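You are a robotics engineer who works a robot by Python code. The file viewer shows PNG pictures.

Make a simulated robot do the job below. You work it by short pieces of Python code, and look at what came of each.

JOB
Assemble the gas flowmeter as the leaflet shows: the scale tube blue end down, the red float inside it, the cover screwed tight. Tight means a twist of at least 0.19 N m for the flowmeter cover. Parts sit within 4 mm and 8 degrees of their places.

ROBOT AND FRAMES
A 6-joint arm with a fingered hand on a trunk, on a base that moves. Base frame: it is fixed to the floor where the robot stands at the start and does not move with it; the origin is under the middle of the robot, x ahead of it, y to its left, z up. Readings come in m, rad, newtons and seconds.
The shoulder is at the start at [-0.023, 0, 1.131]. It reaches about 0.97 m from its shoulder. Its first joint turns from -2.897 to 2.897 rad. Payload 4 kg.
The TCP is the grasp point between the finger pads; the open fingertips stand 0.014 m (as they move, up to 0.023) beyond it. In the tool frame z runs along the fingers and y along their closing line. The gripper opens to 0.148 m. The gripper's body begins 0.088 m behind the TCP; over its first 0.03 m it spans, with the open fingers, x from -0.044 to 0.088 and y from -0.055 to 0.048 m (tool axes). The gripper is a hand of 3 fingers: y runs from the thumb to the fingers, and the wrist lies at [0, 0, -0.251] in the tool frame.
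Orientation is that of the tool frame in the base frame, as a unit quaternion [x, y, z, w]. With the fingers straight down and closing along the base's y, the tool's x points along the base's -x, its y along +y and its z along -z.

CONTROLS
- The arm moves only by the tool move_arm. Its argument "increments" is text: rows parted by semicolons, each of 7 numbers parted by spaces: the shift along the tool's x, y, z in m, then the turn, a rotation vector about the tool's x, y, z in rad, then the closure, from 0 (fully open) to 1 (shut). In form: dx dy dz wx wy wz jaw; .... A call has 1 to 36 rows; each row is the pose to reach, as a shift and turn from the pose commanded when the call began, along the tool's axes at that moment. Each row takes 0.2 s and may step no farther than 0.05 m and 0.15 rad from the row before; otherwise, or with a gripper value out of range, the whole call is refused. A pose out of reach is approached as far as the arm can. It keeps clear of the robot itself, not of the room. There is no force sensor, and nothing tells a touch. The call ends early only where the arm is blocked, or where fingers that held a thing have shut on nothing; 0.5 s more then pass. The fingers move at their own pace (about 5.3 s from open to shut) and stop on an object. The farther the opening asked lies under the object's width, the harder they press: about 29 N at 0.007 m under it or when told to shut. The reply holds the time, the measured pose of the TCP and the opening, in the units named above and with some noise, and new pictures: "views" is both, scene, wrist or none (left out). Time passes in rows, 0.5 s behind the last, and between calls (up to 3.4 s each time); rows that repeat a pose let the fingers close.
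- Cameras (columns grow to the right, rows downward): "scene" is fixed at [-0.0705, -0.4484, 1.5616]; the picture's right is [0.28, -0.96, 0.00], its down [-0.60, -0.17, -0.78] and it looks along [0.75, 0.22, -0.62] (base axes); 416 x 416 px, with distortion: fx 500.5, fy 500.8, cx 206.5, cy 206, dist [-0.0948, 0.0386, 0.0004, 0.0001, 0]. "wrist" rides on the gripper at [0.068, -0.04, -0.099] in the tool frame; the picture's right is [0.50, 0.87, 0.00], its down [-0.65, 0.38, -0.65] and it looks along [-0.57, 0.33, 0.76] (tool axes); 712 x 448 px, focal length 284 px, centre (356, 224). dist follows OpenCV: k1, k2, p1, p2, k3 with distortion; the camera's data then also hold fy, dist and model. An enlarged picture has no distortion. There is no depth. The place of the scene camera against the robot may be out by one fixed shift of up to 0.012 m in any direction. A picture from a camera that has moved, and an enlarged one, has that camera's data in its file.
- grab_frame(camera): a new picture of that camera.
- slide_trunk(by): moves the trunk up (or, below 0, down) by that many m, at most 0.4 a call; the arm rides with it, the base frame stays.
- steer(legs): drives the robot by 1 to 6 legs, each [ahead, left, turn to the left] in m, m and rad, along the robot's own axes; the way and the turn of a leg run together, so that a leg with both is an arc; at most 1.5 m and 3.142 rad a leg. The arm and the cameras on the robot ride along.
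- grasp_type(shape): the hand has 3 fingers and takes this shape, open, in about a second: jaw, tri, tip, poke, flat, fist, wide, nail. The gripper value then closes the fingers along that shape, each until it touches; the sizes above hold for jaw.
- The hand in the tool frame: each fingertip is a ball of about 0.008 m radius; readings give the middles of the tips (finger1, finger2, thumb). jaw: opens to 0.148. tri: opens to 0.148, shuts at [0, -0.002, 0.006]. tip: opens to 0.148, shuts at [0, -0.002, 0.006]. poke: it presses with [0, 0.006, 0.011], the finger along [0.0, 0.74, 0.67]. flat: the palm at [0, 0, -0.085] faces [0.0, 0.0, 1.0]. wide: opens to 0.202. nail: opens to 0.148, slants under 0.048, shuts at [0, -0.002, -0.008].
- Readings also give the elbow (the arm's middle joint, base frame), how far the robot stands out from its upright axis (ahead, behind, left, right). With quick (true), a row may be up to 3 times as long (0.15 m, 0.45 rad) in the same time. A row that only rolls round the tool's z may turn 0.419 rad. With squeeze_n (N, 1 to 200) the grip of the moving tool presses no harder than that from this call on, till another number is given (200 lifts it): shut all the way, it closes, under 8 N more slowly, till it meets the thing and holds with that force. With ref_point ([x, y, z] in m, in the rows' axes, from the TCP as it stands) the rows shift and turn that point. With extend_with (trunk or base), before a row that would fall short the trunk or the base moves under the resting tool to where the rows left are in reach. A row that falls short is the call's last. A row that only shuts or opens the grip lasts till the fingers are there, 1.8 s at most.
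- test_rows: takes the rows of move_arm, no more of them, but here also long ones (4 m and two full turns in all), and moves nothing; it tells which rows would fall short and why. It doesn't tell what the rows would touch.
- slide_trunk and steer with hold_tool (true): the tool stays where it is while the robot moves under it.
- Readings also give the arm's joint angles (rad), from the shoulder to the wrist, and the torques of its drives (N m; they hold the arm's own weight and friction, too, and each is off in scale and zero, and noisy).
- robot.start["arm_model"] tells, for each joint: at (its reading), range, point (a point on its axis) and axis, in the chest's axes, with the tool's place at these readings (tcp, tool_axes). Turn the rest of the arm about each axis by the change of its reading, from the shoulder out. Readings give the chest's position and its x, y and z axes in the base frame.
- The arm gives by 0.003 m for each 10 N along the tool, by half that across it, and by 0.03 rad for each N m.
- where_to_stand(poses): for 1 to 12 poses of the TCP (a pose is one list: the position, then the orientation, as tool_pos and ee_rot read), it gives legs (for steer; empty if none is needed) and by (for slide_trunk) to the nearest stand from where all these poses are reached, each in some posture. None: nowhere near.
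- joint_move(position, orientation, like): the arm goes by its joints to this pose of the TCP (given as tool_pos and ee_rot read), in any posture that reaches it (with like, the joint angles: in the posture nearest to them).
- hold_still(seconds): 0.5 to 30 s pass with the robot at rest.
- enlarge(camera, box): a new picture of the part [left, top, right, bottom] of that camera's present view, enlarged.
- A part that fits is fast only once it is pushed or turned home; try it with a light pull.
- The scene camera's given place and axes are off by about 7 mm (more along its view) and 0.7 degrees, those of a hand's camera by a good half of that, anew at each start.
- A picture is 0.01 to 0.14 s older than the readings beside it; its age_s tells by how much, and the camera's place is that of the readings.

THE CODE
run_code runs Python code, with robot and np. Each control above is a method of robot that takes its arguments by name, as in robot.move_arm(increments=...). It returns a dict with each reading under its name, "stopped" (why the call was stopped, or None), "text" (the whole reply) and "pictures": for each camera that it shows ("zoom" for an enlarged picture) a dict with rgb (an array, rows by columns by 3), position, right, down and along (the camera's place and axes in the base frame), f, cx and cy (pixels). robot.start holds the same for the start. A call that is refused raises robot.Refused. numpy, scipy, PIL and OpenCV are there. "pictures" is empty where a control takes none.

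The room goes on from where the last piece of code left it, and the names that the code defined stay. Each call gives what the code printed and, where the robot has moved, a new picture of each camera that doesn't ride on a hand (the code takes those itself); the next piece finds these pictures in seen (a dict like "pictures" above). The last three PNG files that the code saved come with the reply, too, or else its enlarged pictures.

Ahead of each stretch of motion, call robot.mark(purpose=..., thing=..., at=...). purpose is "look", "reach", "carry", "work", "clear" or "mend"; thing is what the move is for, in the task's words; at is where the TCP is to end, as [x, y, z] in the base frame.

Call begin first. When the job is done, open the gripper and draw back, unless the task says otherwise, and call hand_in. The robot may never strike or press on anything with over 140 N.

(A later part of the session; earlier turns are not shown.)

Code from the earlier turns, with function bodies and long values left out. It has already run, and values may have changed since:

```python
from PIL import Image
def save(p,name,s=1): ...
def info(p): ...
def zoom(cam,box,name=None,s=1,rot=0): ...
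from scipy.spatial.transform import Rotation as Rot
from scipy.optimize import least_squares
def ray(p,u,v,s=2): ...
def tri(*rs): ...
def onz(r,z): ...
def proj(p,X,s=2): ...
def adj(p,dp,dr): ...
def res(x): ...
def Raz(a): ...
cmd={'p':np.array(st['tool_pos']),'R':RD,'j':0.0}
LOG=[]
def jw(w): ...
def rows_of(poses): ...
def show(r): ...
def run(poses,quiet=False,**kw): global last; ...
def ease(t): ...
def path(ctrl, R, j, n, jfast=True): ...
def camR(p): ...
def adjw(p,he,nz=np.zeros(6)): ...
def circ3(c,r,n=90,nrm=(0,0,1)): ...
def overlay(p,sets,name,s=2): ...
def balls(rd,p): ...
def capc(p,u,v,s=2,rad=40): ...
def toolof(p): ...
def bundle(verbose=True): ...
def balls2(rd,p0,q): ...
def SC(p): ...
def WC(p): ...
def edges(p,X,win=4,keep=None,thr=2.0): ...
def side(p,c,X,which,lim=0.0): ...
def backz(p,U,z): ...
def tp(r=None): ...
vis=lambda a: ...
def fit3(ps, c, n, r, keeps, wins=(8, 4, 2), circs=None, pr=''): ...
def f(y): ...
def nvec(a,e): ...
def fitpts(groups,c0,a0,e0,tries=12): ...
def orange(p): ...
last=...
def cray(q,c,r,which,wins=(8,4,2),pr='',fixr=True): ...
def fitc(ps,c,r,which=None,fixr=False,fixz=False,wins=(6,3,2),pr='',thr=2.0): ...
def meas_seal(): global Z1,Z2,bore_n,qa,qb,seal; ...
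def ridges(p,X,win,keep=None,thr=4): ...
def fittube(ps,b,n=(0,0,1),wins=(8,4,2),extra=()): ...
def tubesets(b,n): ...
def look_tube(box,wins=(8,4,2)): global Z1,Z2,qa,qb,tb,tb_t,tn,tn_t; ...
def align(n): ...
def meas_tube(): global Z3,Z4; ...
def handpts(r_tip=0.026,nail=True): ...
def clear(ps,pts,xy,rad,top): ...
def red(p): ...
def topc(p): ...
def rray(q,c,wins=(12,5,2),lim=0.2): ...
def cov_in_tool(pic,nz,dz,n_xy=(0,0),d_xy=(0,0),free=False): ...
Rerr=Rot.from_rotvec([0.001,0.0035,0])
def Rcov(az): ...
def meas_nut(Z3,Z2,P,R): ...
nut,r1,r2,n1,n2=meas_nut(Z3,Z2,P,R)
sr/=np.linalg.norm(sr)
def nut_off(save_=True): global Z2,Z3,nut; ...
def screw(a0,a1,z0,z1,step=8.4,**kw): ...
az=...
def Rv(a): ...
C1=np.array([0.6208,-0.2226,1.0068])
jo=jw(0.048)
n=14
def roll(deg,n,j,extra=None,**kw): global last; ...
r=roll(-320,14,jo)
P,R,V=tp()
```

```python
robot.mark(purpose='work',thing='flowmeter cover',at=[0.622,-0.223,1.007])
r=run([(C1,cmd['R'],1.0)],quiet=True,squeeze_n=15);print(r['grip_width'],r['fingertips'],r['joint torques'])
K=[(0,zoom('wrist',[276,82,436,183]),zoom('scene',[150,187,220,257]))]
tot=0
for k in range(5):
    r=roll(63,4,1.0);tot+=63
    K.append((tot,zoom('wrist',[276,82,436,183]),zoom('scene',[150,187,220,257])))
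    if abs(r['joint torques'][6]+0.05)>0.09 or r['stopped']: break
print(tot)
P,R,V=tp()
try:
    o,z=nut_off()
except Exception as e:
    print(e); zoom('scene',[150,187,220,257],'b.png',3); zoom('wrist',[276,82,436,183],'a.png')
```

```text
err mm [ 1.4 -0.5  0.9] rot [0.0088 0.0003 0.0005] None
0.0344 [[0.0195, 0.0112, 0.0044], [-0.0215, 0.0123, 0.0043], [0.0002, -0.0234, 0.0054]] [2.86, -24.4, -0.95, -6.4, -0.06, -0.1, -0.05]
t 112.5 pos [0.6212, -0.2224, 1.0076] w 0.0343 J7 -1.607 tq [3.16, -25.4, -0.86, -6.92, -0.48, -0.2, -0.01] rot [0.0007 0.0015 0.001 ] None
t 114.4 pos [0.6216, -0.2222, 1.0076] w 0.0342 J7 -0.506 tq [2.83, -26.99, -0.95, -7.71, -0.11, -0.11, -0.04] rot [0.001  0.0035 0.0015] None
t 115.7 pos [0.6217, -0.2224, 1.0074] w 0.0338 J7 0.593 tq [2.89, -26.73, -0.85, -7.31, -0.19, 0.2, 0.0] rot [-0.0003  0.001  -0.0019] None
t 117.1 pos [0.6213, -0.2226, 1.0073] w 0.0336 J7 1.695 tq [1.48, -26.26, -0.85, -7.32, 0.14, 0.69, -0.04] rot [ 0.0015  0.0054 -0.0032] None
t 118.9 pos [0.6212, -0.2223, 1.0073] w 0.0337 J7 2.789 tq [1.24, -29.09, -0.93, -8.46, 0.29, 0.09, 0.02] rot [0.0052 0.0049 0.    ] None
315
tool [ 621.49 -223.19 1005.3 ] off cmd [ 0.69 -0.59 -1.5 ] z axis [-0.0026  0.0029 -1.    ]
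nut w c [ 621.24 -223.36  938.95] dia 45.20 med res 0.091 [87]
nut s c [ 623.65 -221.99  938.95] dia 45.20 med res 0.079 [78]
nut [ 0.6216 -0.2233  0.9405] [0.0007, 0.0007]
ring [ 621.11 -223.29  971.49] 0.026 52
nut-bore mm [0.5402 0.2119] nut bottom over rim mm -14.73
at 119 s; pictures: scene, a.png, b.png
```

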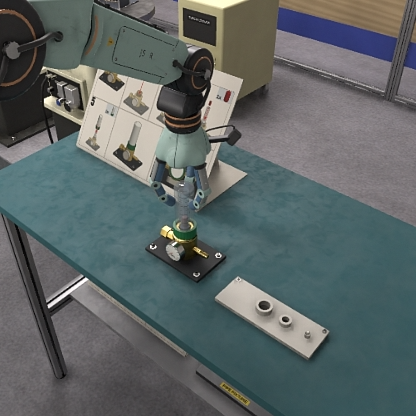

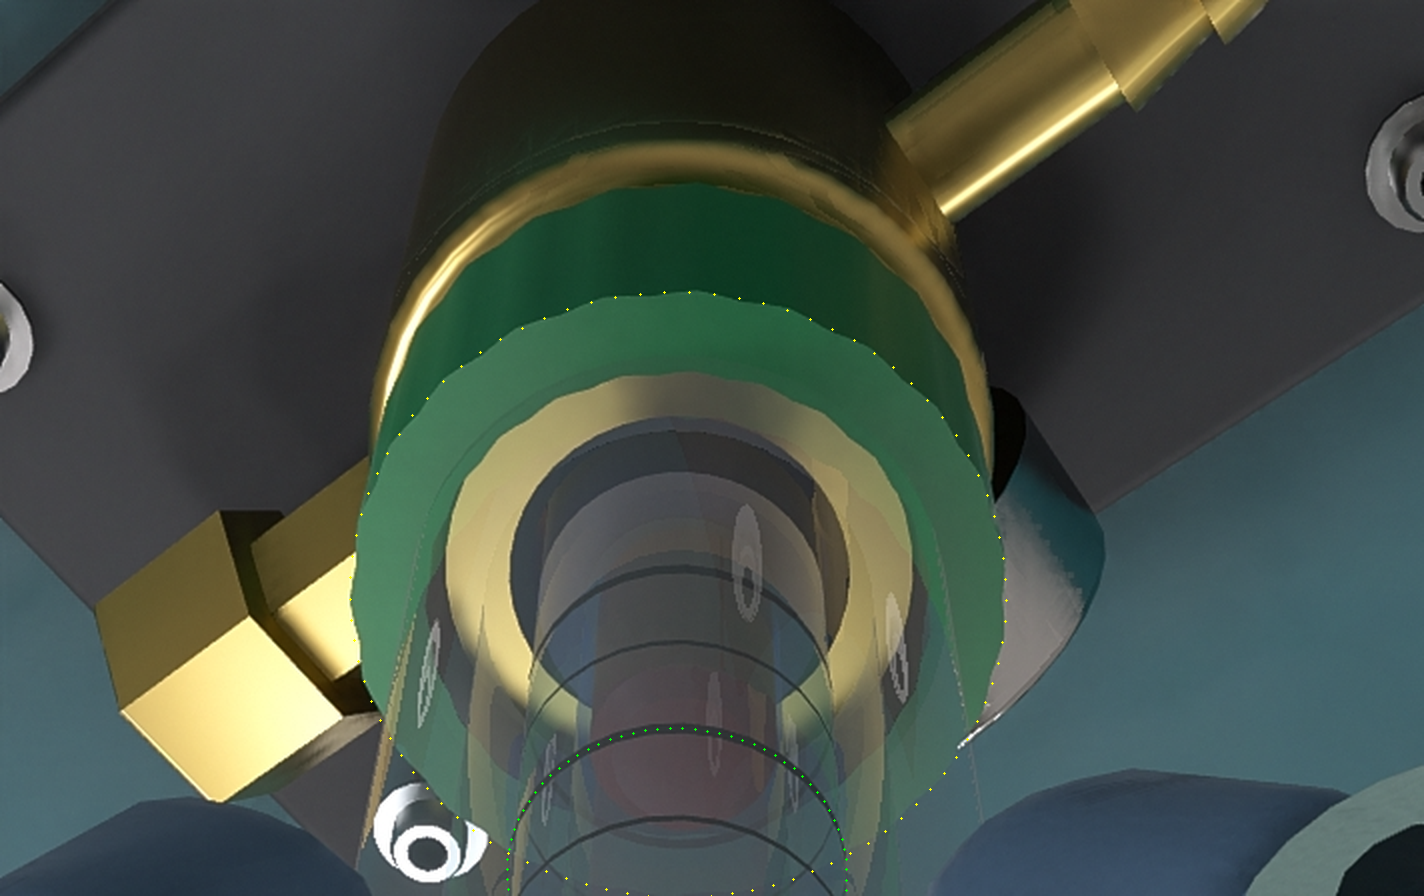

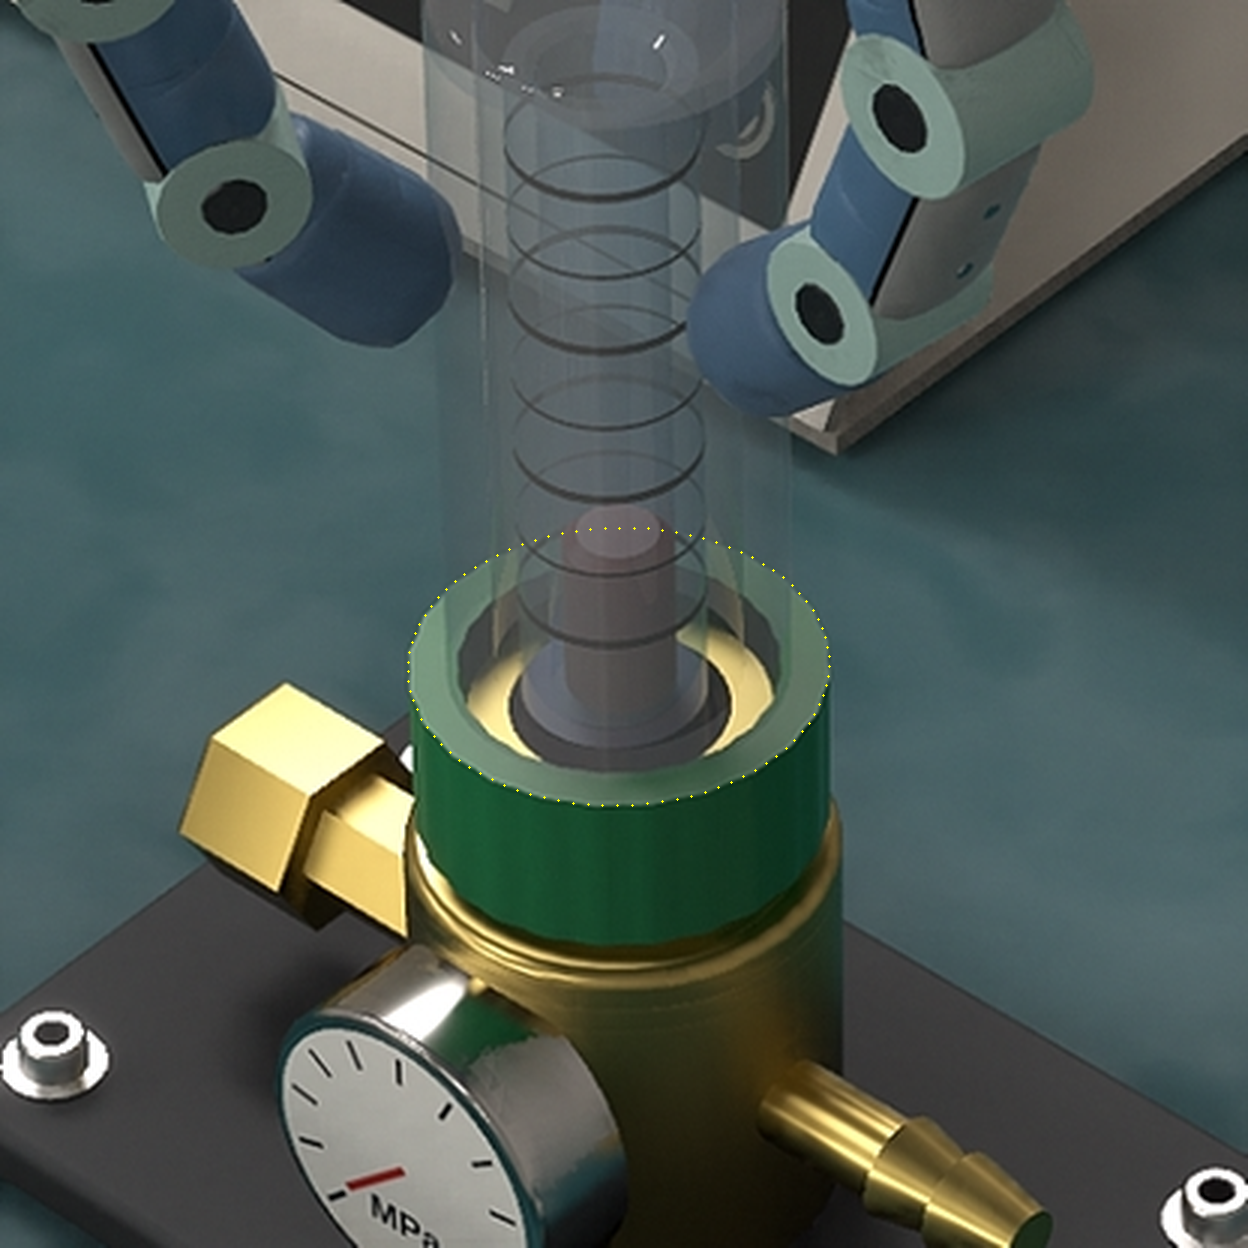

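```python
robot.mark(purpose='reach',thing='flowmeter cover',at=[0.622,-0.223,1.007])
n=14;deg=-315
rows=['0 0 0 0 0 0 %.4f'%jo]*2+['0 0 0 0 0 %.5f %.4f'%(np.radians(deg)*i/n,jo) for i in range(1,n+1)]
# open first and make sure the pads are off the glass before winding back
r=run([(C1,cmd['R'],jo)],quiet=True);print(r['clock'],r['grip_width'],r['fingertips'])
assert r['grip_width']>0.041
r=roll(-315,14,jo,extra=[1.0],squeeze_n=15);print(r['fingertips'])
robot.mark(purpose='work',thing='flowmeter cover',at=[0.622,-0.223,1.007])
K=[(0,zoom('wrist',[276,82,436,183]),zoom('scene',[150,187,220,257]))]
tot=0
assert r['grip_width']<0.037
for k in range(5):
    r=roll(60,4,1.0);tot+=60
    K.append((tot,zoom('wrist',[276,82,436,183]),zoom('scene',[150,187,220,257])))
    if abs(r['joint torques'][6]+0.05)>0.11 or r['stopped']: break
print(tot)
P,R,V=tp()
try:
    o,z=nut_off()
except Exception as e:
    print(e); zoom('scene',[150,187,220,257],'b.png',3); zoom('wrist',[276,82,436,183],'a.png')
```

```text
err mm [ 0.7 -0.4  0.5] rot [0.0052 0.0049 0.    ] None
120.7 0.0488 [[0.0279, 0.0159, 0.0059], [-0.0272, 0.0162, 0.0065], [0.0003, -0.0318, 0.0063]]
t 125.4 pos [0.6213, -0.223, 1.0083] w 0.0325 J7 -2.704 tq [2.44, -23.75, -0.75, -5.95, -0.06, 0.26, -0.07] rot [ 0.0029  0.0043 -0.0058] None
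[[0.0202, 0.0117, 0.0046], [-0.0206, 0.0113, 0.0052], [0.0002, -0.0234, 0.0058]]
t 126.6 pos [0.6211, -0.2225, 1.0081] w 0.0318 J7 -1.658 tq [2.36, -23.98, -0.88, -6.08, -0.1, -0.09, -0.02] rot [-0.0018 -0.0022  0.0009] None
t 127.9 pos [0.6216, -0.2226, 1.0079] w 0.0317 J7 -0.602 tq [2.64, -25.08, -0.95, -6.89, -0.12, -0.18, -0.05] rot [-0.0034  0.0043 -0.008 ] None
t 129.2 pos [0.6221, -0.2224, 1.0077] w 0.0317 J7 0.435 tq [4.31, -25.08, -0.79, -7.93, -0.51, -0.35, 0.0] rot [ 0.0036  0.0024 -0.0014] None
t 130.6 pos [0.6227, -0.2224, 1.007] w 0.0317 J7 1.482 tq [3.37, -25.19, -0.88, -6.03, -0.34, 0.49, -0.05] rot [ 0.007   0.0027 -0.005 ] None
t 131.8 pos [0.6228, -0.2229, 1.0069] w 0.0317 J7 2.529 tq [1.89, -26.65, -0.92, -6.33, -0.01, 0.66, 0.02] rot [ 0.0038  0.0039 -0.0052] None
300
tool [ 622.89 -224.17 1006.  ] off cmd [ 2.09 -1.57 -0.8 ] z axis [ 0.0059  0.0022 -1.    ]
nut w c [ 622.86 -224.56  939.64] dia 45.20 med res 0.120 [87]
nut s c [ 621.6  -222.68  939.64] dia 45.20 med res 0.095 [78]
nut [ 0.6224 -0.2232  0.9386] [0.0009, 0.0009]
ring [ 622.17 -223.9   971.49] 0.024 50
nut-bore mm [0.4158 0.1742] nut bottom over rim mm -15.82
at 132 s; pictures: scene, a.png, b.png
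```

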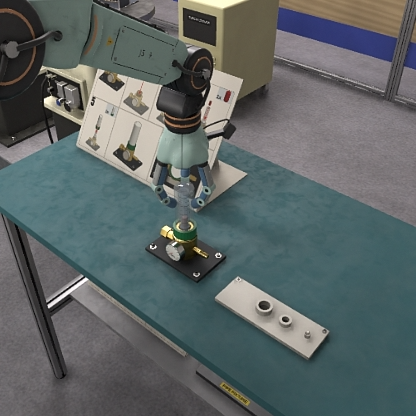

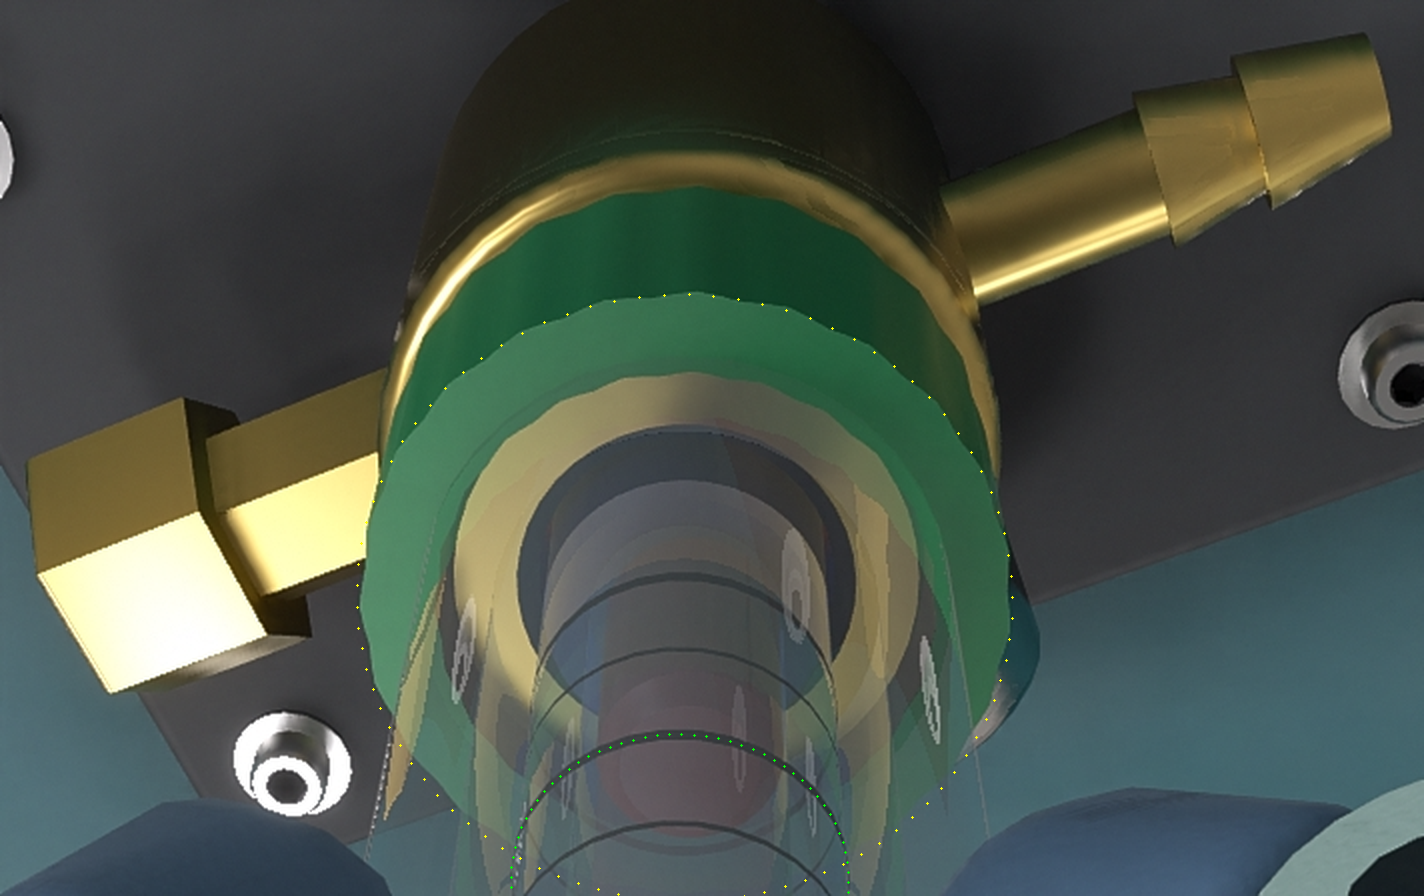

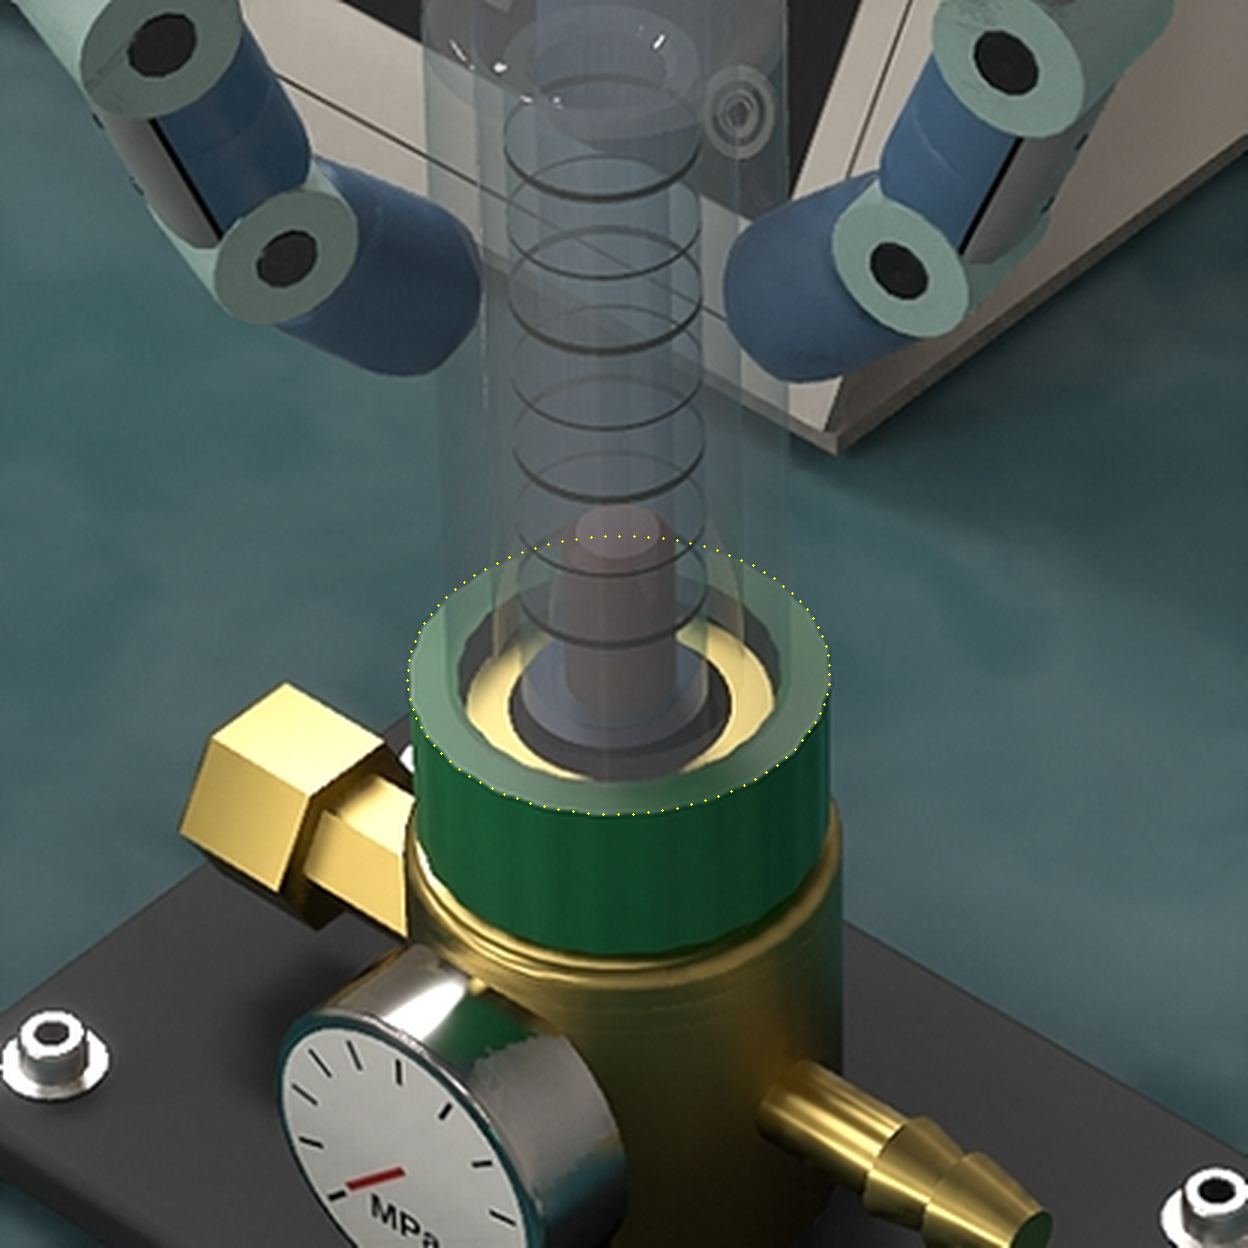

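```python
ims=[np.asarray(k[1]['rgb']).astype(np.uint8)[150:420,400:980] for k in K]
Image.fromarray(np.vstack([np.hstack(ims[i:i+2]) for i in (0,2,4)])).save('a.png')
print(np.asarray(K[0][2]['rgb']).shape)
ims=[np.asarray(Image.fromarray(np.asarray(k[2]['rgb']).astype(np.uint8)[230:340,125:290]).resize((660,440),Image.LANCZOS)) for k in K]
Image.fromarray(np.vstack([np.hstack(ims[i:i+2]) for i in (0,2,4)])).save('b.png')
```

```text
(416, 416, 3)
at 132 s; pictures: a.png, b.png
```

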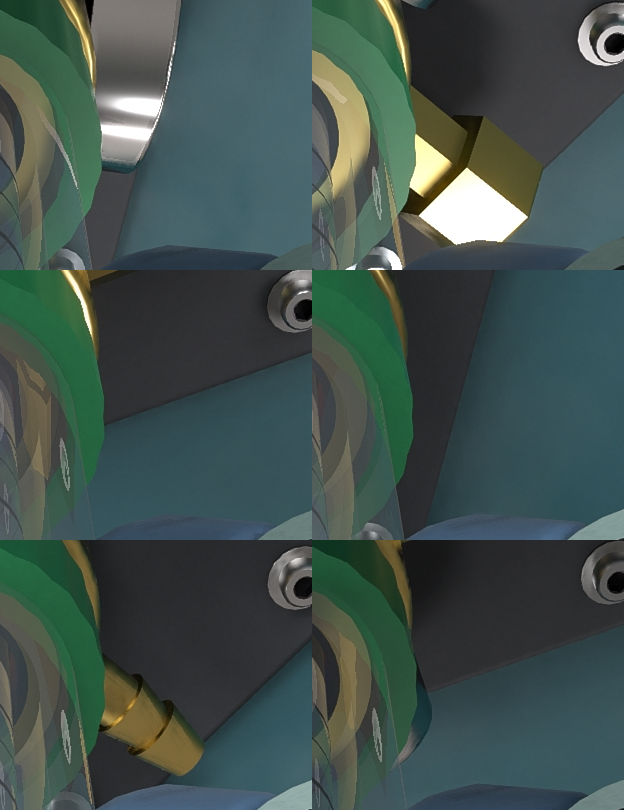

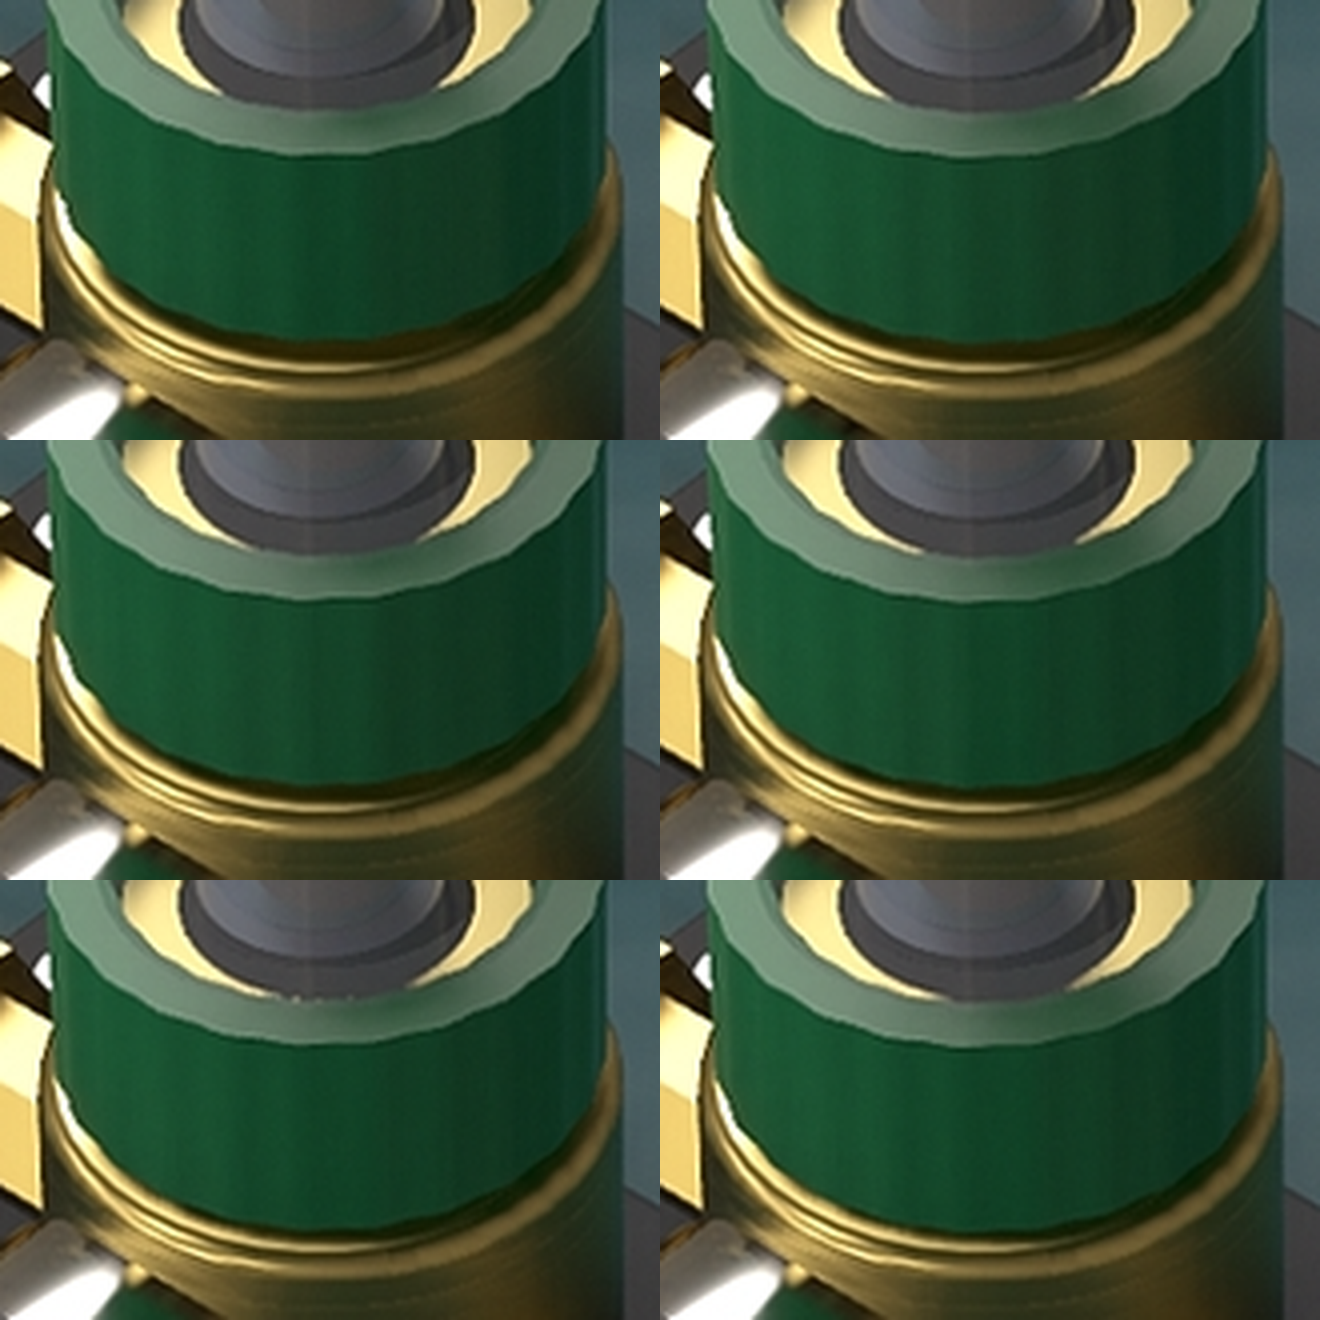

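```python
NC=np.array([0.6229,-0.2224])
def knurl(Zs,zg=0.9386,N=None,pr=True):
    q=SC(Zs);c=np.r_[NC,zg]
    for win in (6,3,3):
        X=circ3(c,0.0226,720);U=edges(q,X,win,side(q,c,X,lambda a:abs(a)<75),2.0)
        def g(y):
            cc=c+np.r_[sr[:2]*y[0],y[1]]/1000
            return (np.linalg.norm(backz(q,U,cc[2])[:,:2]-cc[:2],axis=1)-0.0226)*1000
        s=least_squares(g,[0,0],loss='soft_l1',f_scale=0.3);c=c+np.r_[sr[:2]*s.x[0],s.x[1]]/1000
    B=backz(q,U,c[2])[:,:2]-c[:2];a=np.arctan2(B[:,1],B[:,0]);e=np.clip(s.fun-np.median(s.fun),-.4,.4)
    if N is None:
        print([(n,round(abs(np.mean(e*np.exp(1j*n*a))),3)) for n in range(16,32)]);N=24
    F=np.mean(e*np.exp(1j*N*a));ph=np.degrees(np.angle(F))/N
    if pr: print('nut top z %.2f  knurl %.2f deg (of %.1f) amp %.3f'%(c[2]*1000,ph,360/N,abs(F)))
    return c[2],ph
knurl(K[-1][2])
for k in K: print(k[0],end=' ');knurl(k[2],N=24)
```

```text
[(16, np.float64(0.003)), (17, np.float64(0.002)), (18, np.float64(0.007)), (19, np.float64(0.002)), (20, np.float64(0.011)), (21, np.float64(0.015)), (22, np.float64(0.009)), (23, np.float64(0.047)), (24, np.float64(0.07)), (25, np.float64(0.056)), (26, np.float64(0.018)), (27, np.float64(0.011)), (28, np.float64(0.01)), (29, np.float64(0.006)), (30, np.float64(0.013)), (31, np.float64(0.004))]
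nut top z 938.45  knurl -2.55 deg (of 15.0) amp 0.070
0 nut top z 939.69  knurl -4.35 deg (of 15.0) amp 0.069
60 nut top z 939.46  knurl -2.15 deg (of 15.0) amp 0.067
120 nut top z 939.21  knurl -2.78 deg (of 15.0) amp 0.072
180 nut top z 938.95  knurl -2.78 deg (of 15.0) amp 0.069
240 nut top z 938.69  knurl -2.97 deg (of 15.0) amp 0.065
300 nut top z 938.45  knurl -2.55 deg (of 15.0) amp 0.070
at 132 s; pictures: none, as the robot has not moved
```

```python
robot.mark(purpose='reach',thing='flowmeter cover',at=[0.622,-0.223,1.007])
r=run([(C1,cmd['R'],jo)],quiet=True);print(r['clock'],r['grip_width'],r['fingertips'])
assert r['grip_width']>0.041
r=roll(-280,12,jo,extra=[1.0],squeeze_n=15);print(r['fingertips'])
robot.mark(purpose='work',thing='flowmeter cover',at=[0.622,-0.223,1.007])
K=[(0,zoom('wrist',[276,82,436,183]),zoom('scene',[150,187,220,257]))]
z0,ph=knurl(K[-1][2],N=24)
tot=0
assert r['grip_width']<0.037
for k in range(6):
    r=roll(48,4,1.0);tot+=48
    K.append((tot,zoom('wrist',[276,82,436,183]),zoom('scene',[150,187,220,257])))
    z1,ph=knurl(K[-1][2],zg=z0,N=24);dz=(z0-z1)*1000;z0=z1
    if abs(r['joint torques'][6]+0.05)>0.12 or r['stopped'] or dz<0.15: break
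print(tot,r['fingertips'])
zoom('scene',[150,187,220,257],'b.png',3); zoom('wrist',[276,82,436,183],'a.png')
```

```text
err mm [1.3 0.2 1.6] rot [ 0.0026  0.0023 -0.0024] None
132.8 0.0485 [[0.0282, 0.0151, 0.0051], [-0.0282, 0.0162, 0.0063], [-0.0004, -0.0326, 0.0062]]
t 136.9 pos [0.6225, -0.2226, 1.0082] w 0.0327 J7 -2.353 tq [1.77, -23.87, -0.86, -5.76, 0.08, 0.48, -0.07] rot [ 0.001   0.0035 -0.0051] None
[[0.02, 0.0121, 0.0051], [-0.0196, 0.0122, 0.0045], [0.0, -0.0226, 0.0063]]
nut top z 938.46  knurl -1.32 deg (of 15.0) amp 0.068
t 138.2 pos [0.6223, -0.2228, 1.0081] w 0.0323 J7 -1.518 tq [1.55, -24.77, -0.94, -5.95, 0.2, 0.6, -0.01] rot [ 0.001   0.0035 -0.0032] None
nut top z 938.26  knurl -2.18 deg (of 15.0) amp 0.063
t 139.8 pos [0.622, -0.2228, 1.008] w 0.0326 J7 -0.681 tq [3.01, -25.54, -0.81, -7.44, -0.09, -0.21, -0.06] rot [-0.0029  0.0014 -0.0006] None
nut top z 938.07  knurl -6.04 deg (of 15.0) amp 0.069
t 141.0 pos [0.6222, -0.2224, 1.0081] w 0.0324 J7 0.159 tq [2.93, -27.85, -0.95, -8.32, 0.06, -0.29, -0.04] rot [ 0.0017  0.0062 -0.003 ] None
nut top z 937.88  knurl 5.81 deg (of 15.0) amp 0.068
t 142.1 pos [0.6223, -0.2223, 1.0078] w 0.0324 J7 0.988 tq [3.16, -26.4, -0.93, -7.75, 0.02, -0.3, -0.02] rot [ 0.0074  0.0002 -0.0025] None
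nut top z 937.68  knurl 2.97 deg (of 15.0) amp 0.066
t 143.8 pos [0.6225, -0.2222, 1.008] w 0.0323 J7 1.827 tq [3.15, -29.29, -0.94, -9.4, -0.09, -0.1, -0.07] rot [ 0.0048  0.0023 -0.0029] None
nut top z 937.48  knurl -0.52 deg (of 15.0) amp 0.067
t 145.2 pos [0.6227, -0.2222, 1.0079] w 0.0323 J7 2.677 tq [2.91, -29.26, -0.85, -9.56, -0.19, -0.32, 0.0] rot [-0.0001 -0.0008 -0.0075] None
nut top z 937.28  knurl -2.62 deg (of 15.0) amp 0.070
288 [[0.0209, 0.0119, 0.0048], [-0.0204, 0.0118, 0.0039], [0.0, -0.0226, 0.0063]]
at 145 s; pictures: scene, b.png, a.png
```

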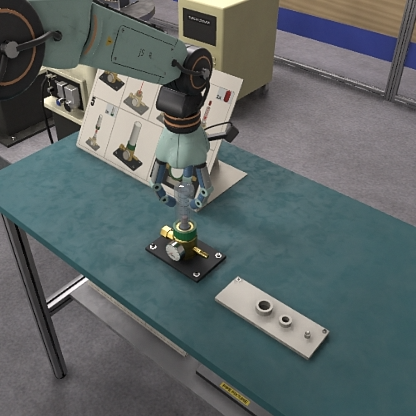

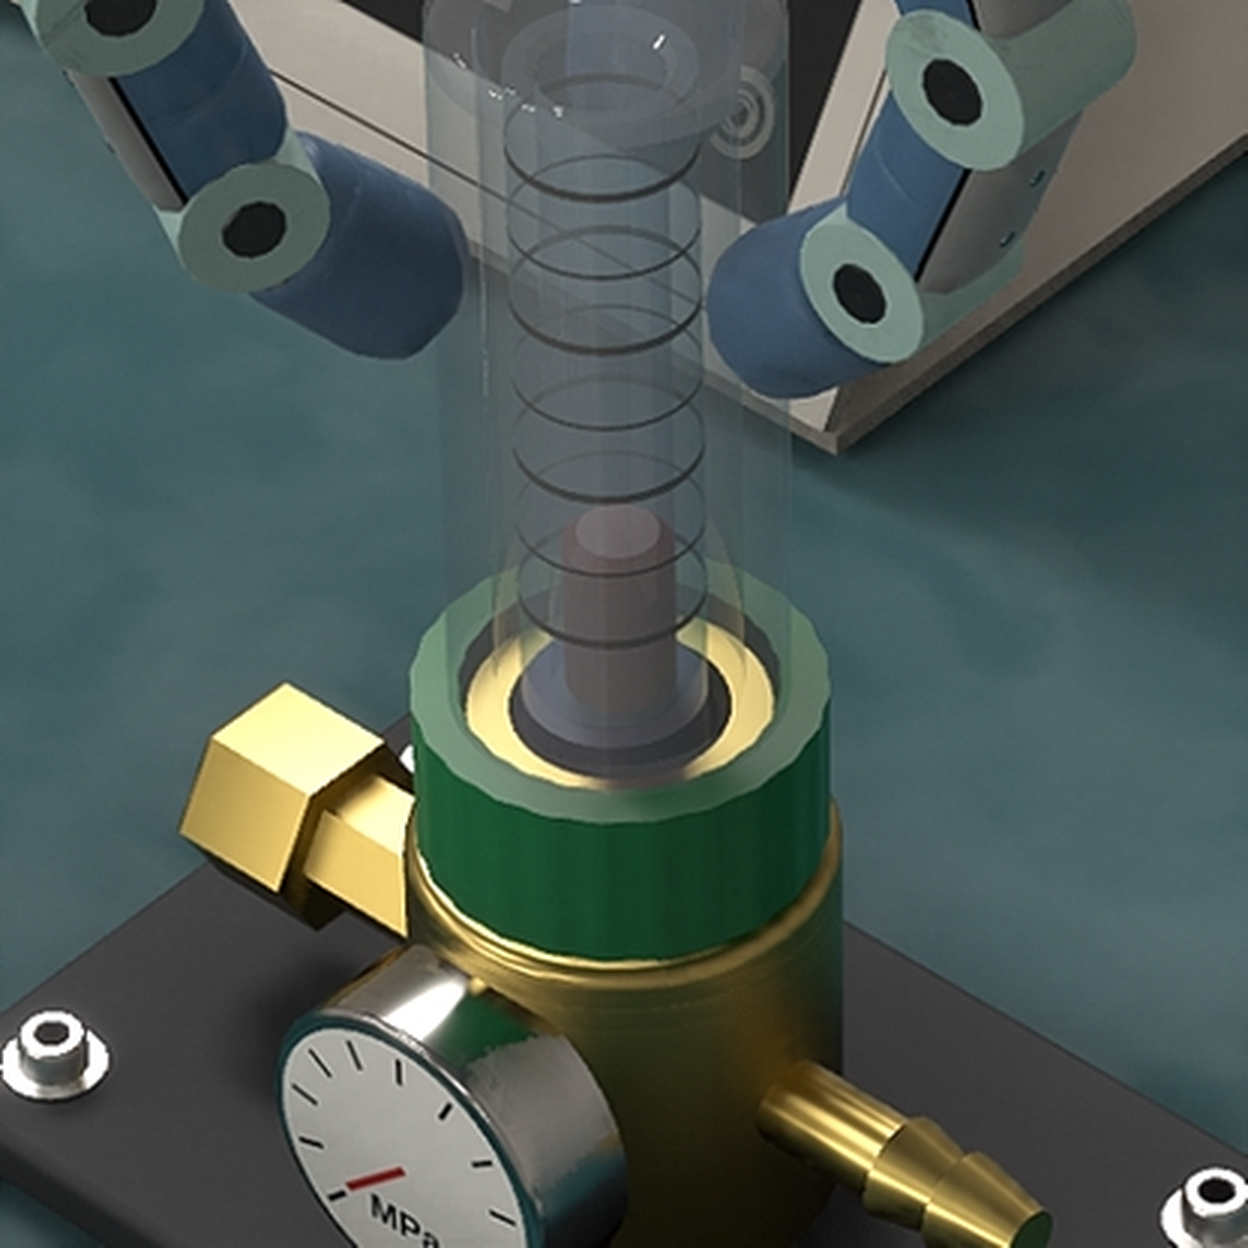

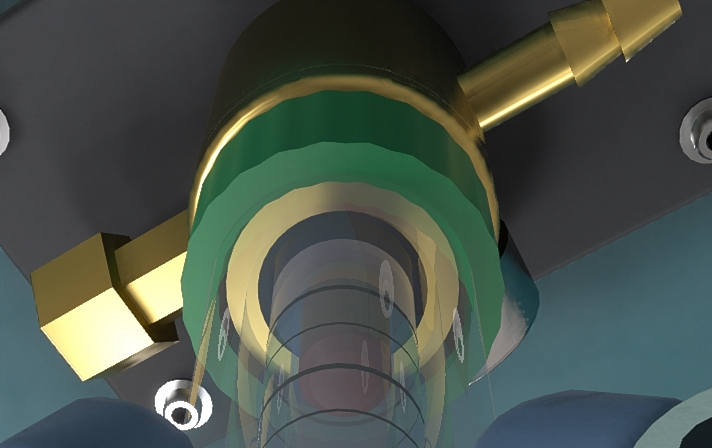

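```python
robot.mark(purpose='reach',thing='flowmeter cover',at=[0.622,-0.223,1.007])
r=run([(C1,cmd['R'],jo)],quiet=True);print(r['clock'],r['grip_width'],r['fingertips'])
assert r['grip_width']>0.041
r=roll(-310,13,jo,extra=[1.0],squeeze_n=15);print(r['fingertips'])
robot.mark(purpose='work',thing='flowmeter cover',at=[0.622,-0.223,1.007])
K=[(0,zoom('wrist',[276,82,436,183]),zoom('scene',[150,187,220,257]))]
z0,ph=knurl(K[-1][2],zg=0.9373,N=24)
tot=0
assert r['grip_width']<0.037
for k in range(5):
    r=roll(62,4,1.0);tot+=62
    K.append((tot,zoom('wrist',[276,82,436,183]),zoom('scene',[150,187,220,257])))
    z1,ph=knurl(K[-1][2],zg=z0,N=24);dz=(z0-z1)*1000;z0=z1
    if abs(r['joint torques'][6]+0.05)>0.12 or r['stopped'] or dz<0.2: break
print(tot,r['fingertips'])
zoom('scene',[150,187,220,257],'b.png',3); zoom('wrist',[276,82,436,183],'a.png')
```

```text
err mm [2.  0.4 1. ] rot [-0.003  -0.001  -0.0033] None
146.8 0.0477 [[0.0273, 0.0165, 0.0061], [-0.0286, 0.0158, 0.0062], [-0.0001, -0.0324, 0.0058]]
t 151.3 pos [0.6227, -0.2227, 1.0081] w 0.0314 J7 -2.742 tq [2.5, -23.97, -0.9, -5.26, -0.03, 0.48, -0.03] rot [ 0.0034 -0.002  -0.0039] None
[[0.0212, 0.0126, 0.0048], [-0.0198, 0.0119, 0.0058], [-0.0006, -0.0229, 0.0058]]
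nut top z 937.25  knurl -3.01 deg (of 15.0) amp 0.070
t 152.6 pos [0.6221, -0.2225, 1.0078] w 0.0314 J7 -1.648 tq [1.15, -24.38, -0.81, -6.35, 0.43, 0.58, -0.03] rot [-0.0047  0.0063 -0.005 ] None
nut top z 937.00  knurl -5.82 deg (of 15.0) amp 0.067
t 154.7 pos [0.622, -0.2225, 1.0079] w 0.0315 J7 -0.574 tq [2.74, -26.8, -0.93, -7.82, -0.05, -0.15, -0.02] rot [-0.0027 -0.0012 -0.0015] None
nut top z 936.75  knurl 7.09 deg (of 15.0) amp 0.070
t 156.0 pos [0.6221, -0.2221, 1.0077] w 0.0311 J7 0.506 tq [2.92, -27.26, -0.98, -8.51, 0.18, -0.05, -0.05] rot [ 0.0069 -0.0007 -0.0051] None
nut top z 936.50  knurl 4.89 deg (of 15.0) amp 0.068
t 157.2 pos [0.6214, -0.2218, 1.0074] w 0.0304 J7 1.571 tq [5.15, -28.06, -0.98, -8.97, -0.23, -0.81, 0.45] rot [0.0065 0.0004 0.0106] None
nut top z 936.38  knurl -7.21 deg (of 15.0) amp 0.068
248 [[0.024, 0.0042, 0.0051], [-0.0171, 0.0151, 0.0048], [-0.0003, -0.0219, 0.0063]]
at 157 s; pictures: scene, b.png, a.png
```

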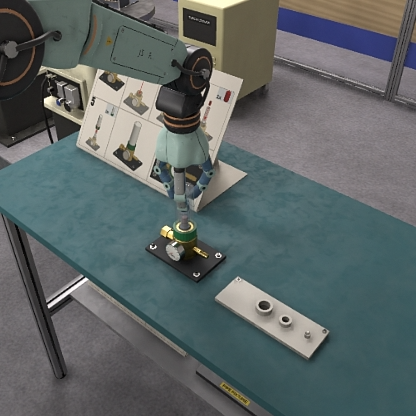

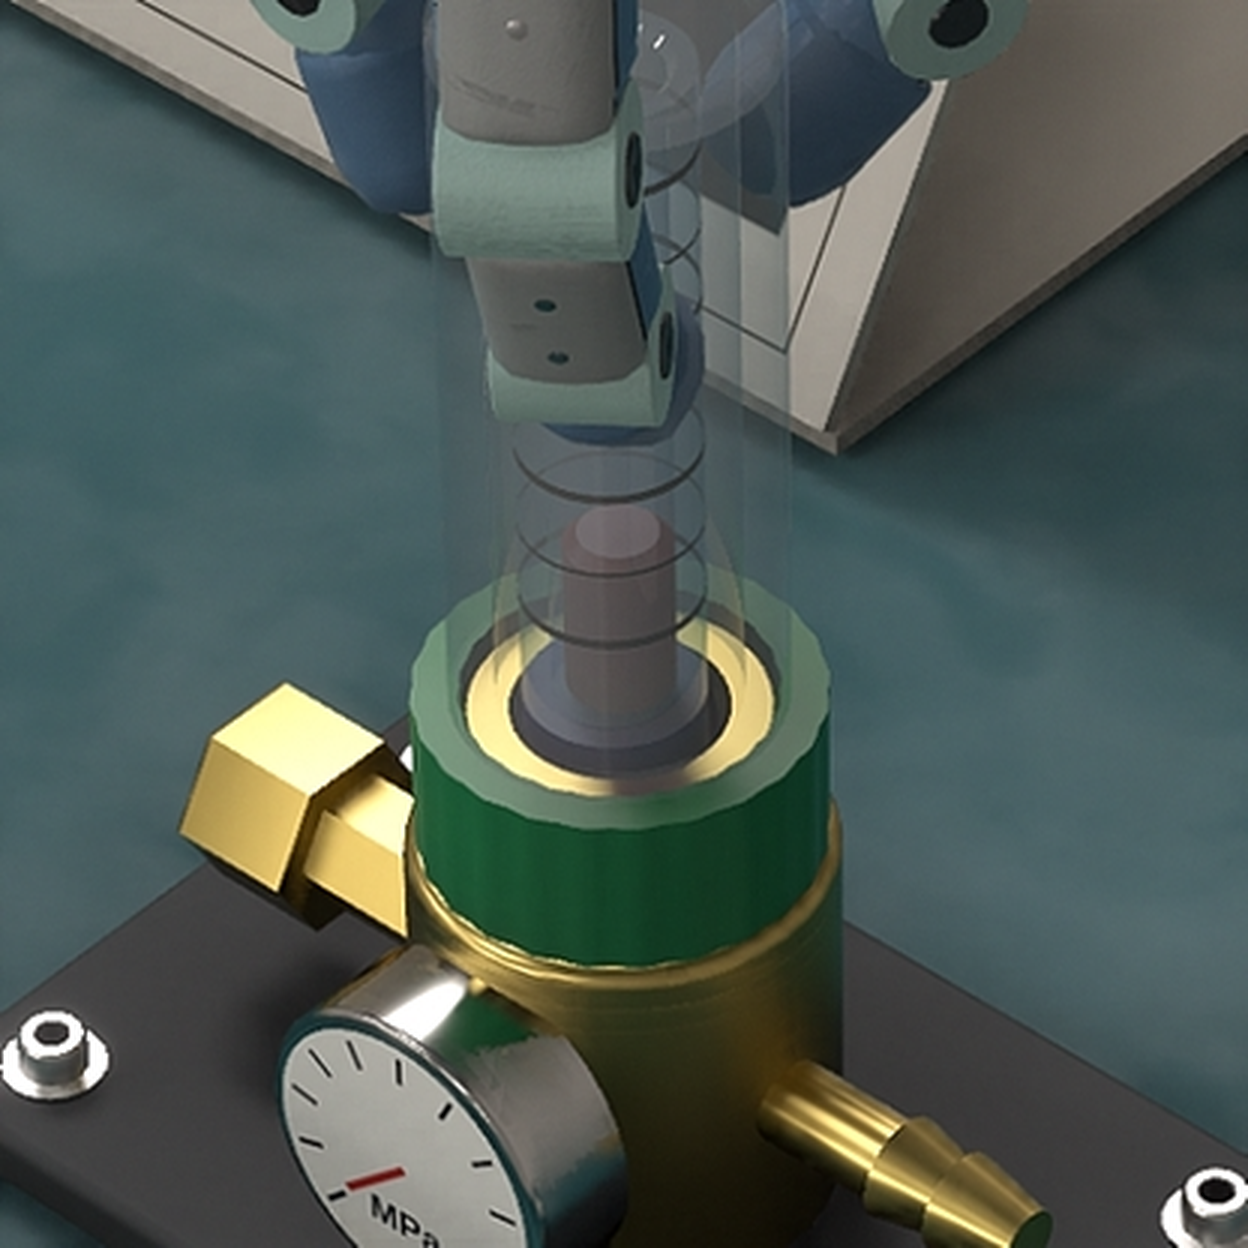

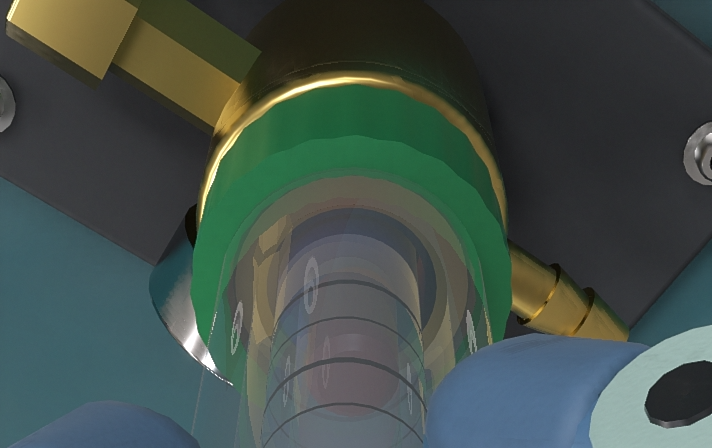

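```python
end=np.array([0.585,-0.215,1.135])
robot.mark(purpose='clear',thing='flowmeter cover',at=end.tolist())
j1=jw(0.056)
r=run([(C1,cmd['R'],j1)],quiet=True);print(r['grip_width'],r['fingertips'],r['joint torques'])
assert r['grip_width']>0.046
Rc=cmd['R']
pts=[C1+[0,0,0.012],C1+[0,0,0.035],C1+[0,0,0.06],C1+[-0.005,0.001,0.085],C1+[-0.016,0.003,0.107],C1+[-0.029,0.006,0.122],end]
r=run([(p,Rc,jw(0.056+0.003*(i+1))) for i,p in enumerate(pts)])
Zf=zoom('scene',[150,187,220,257]);knurl(Zf,zg=0.9364,N=24)
zoom('scene',[135,170,235,270],'a.png',3)
zoom('scene',[60,40,380,360],'c.png',2)
V=robot.grab_frame(camera='wrist')['pictures']['wrist']
u,v=proj(WC(V),np.array([[0.6225,-0.2226,0.96]]),1)[0];print(u,v)
zoom('wrist',[int(u-80),max(0,int(v-50)),int(u+80),max(0,int(v-50))+101],'b.png',2)
```

```text
err mm [1.1 0.5 1.2] rot [ 0.0042 -0.0012  0.0023] None
0.0562 [[0.0311, 0.0171, 0.0061], [-0.031, 0.0177, 0.0069], [0.0003, -0.0364, 0.0067]] [2.66, -23.25, -0.96, -5.98, -0.08, 0.05, -0.09]
stopped None
clock 160.8
tool_pos [0.5867, -0.2171, 1.1361]
ee_rot [0.983, -0.181, 0.003, -0.002]
grip_width 0.0758
fingertips [[0.0394, 0.0227, 0.0064], [-0.0396, 0.0231, 0.0059], [-0.0002, -0.0462, 0.0059]]
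joint angles [0.354, 0.351, 0.0, 1.384, 0.051, 1.283, 1.573]
joint torques [2.49, -19.82, -0.93, -6.75, -0.15, 0.18, -0.03]
chest position [0.0385, -0.0413, 1.1351]
robot x, y, heading [0.0883, -0.0346, 0.002]
err mm [ 1.7 -2.1  1.1] rot [ 0.0038 -0.0031  0.0023] None
nut top z 936.37  knurl -7.12 deg (of 15.0) amp 0.067
367.32679637749163 53.58620402236818
at 161 s; pictures: scene, a.png, c.png, b.png
```

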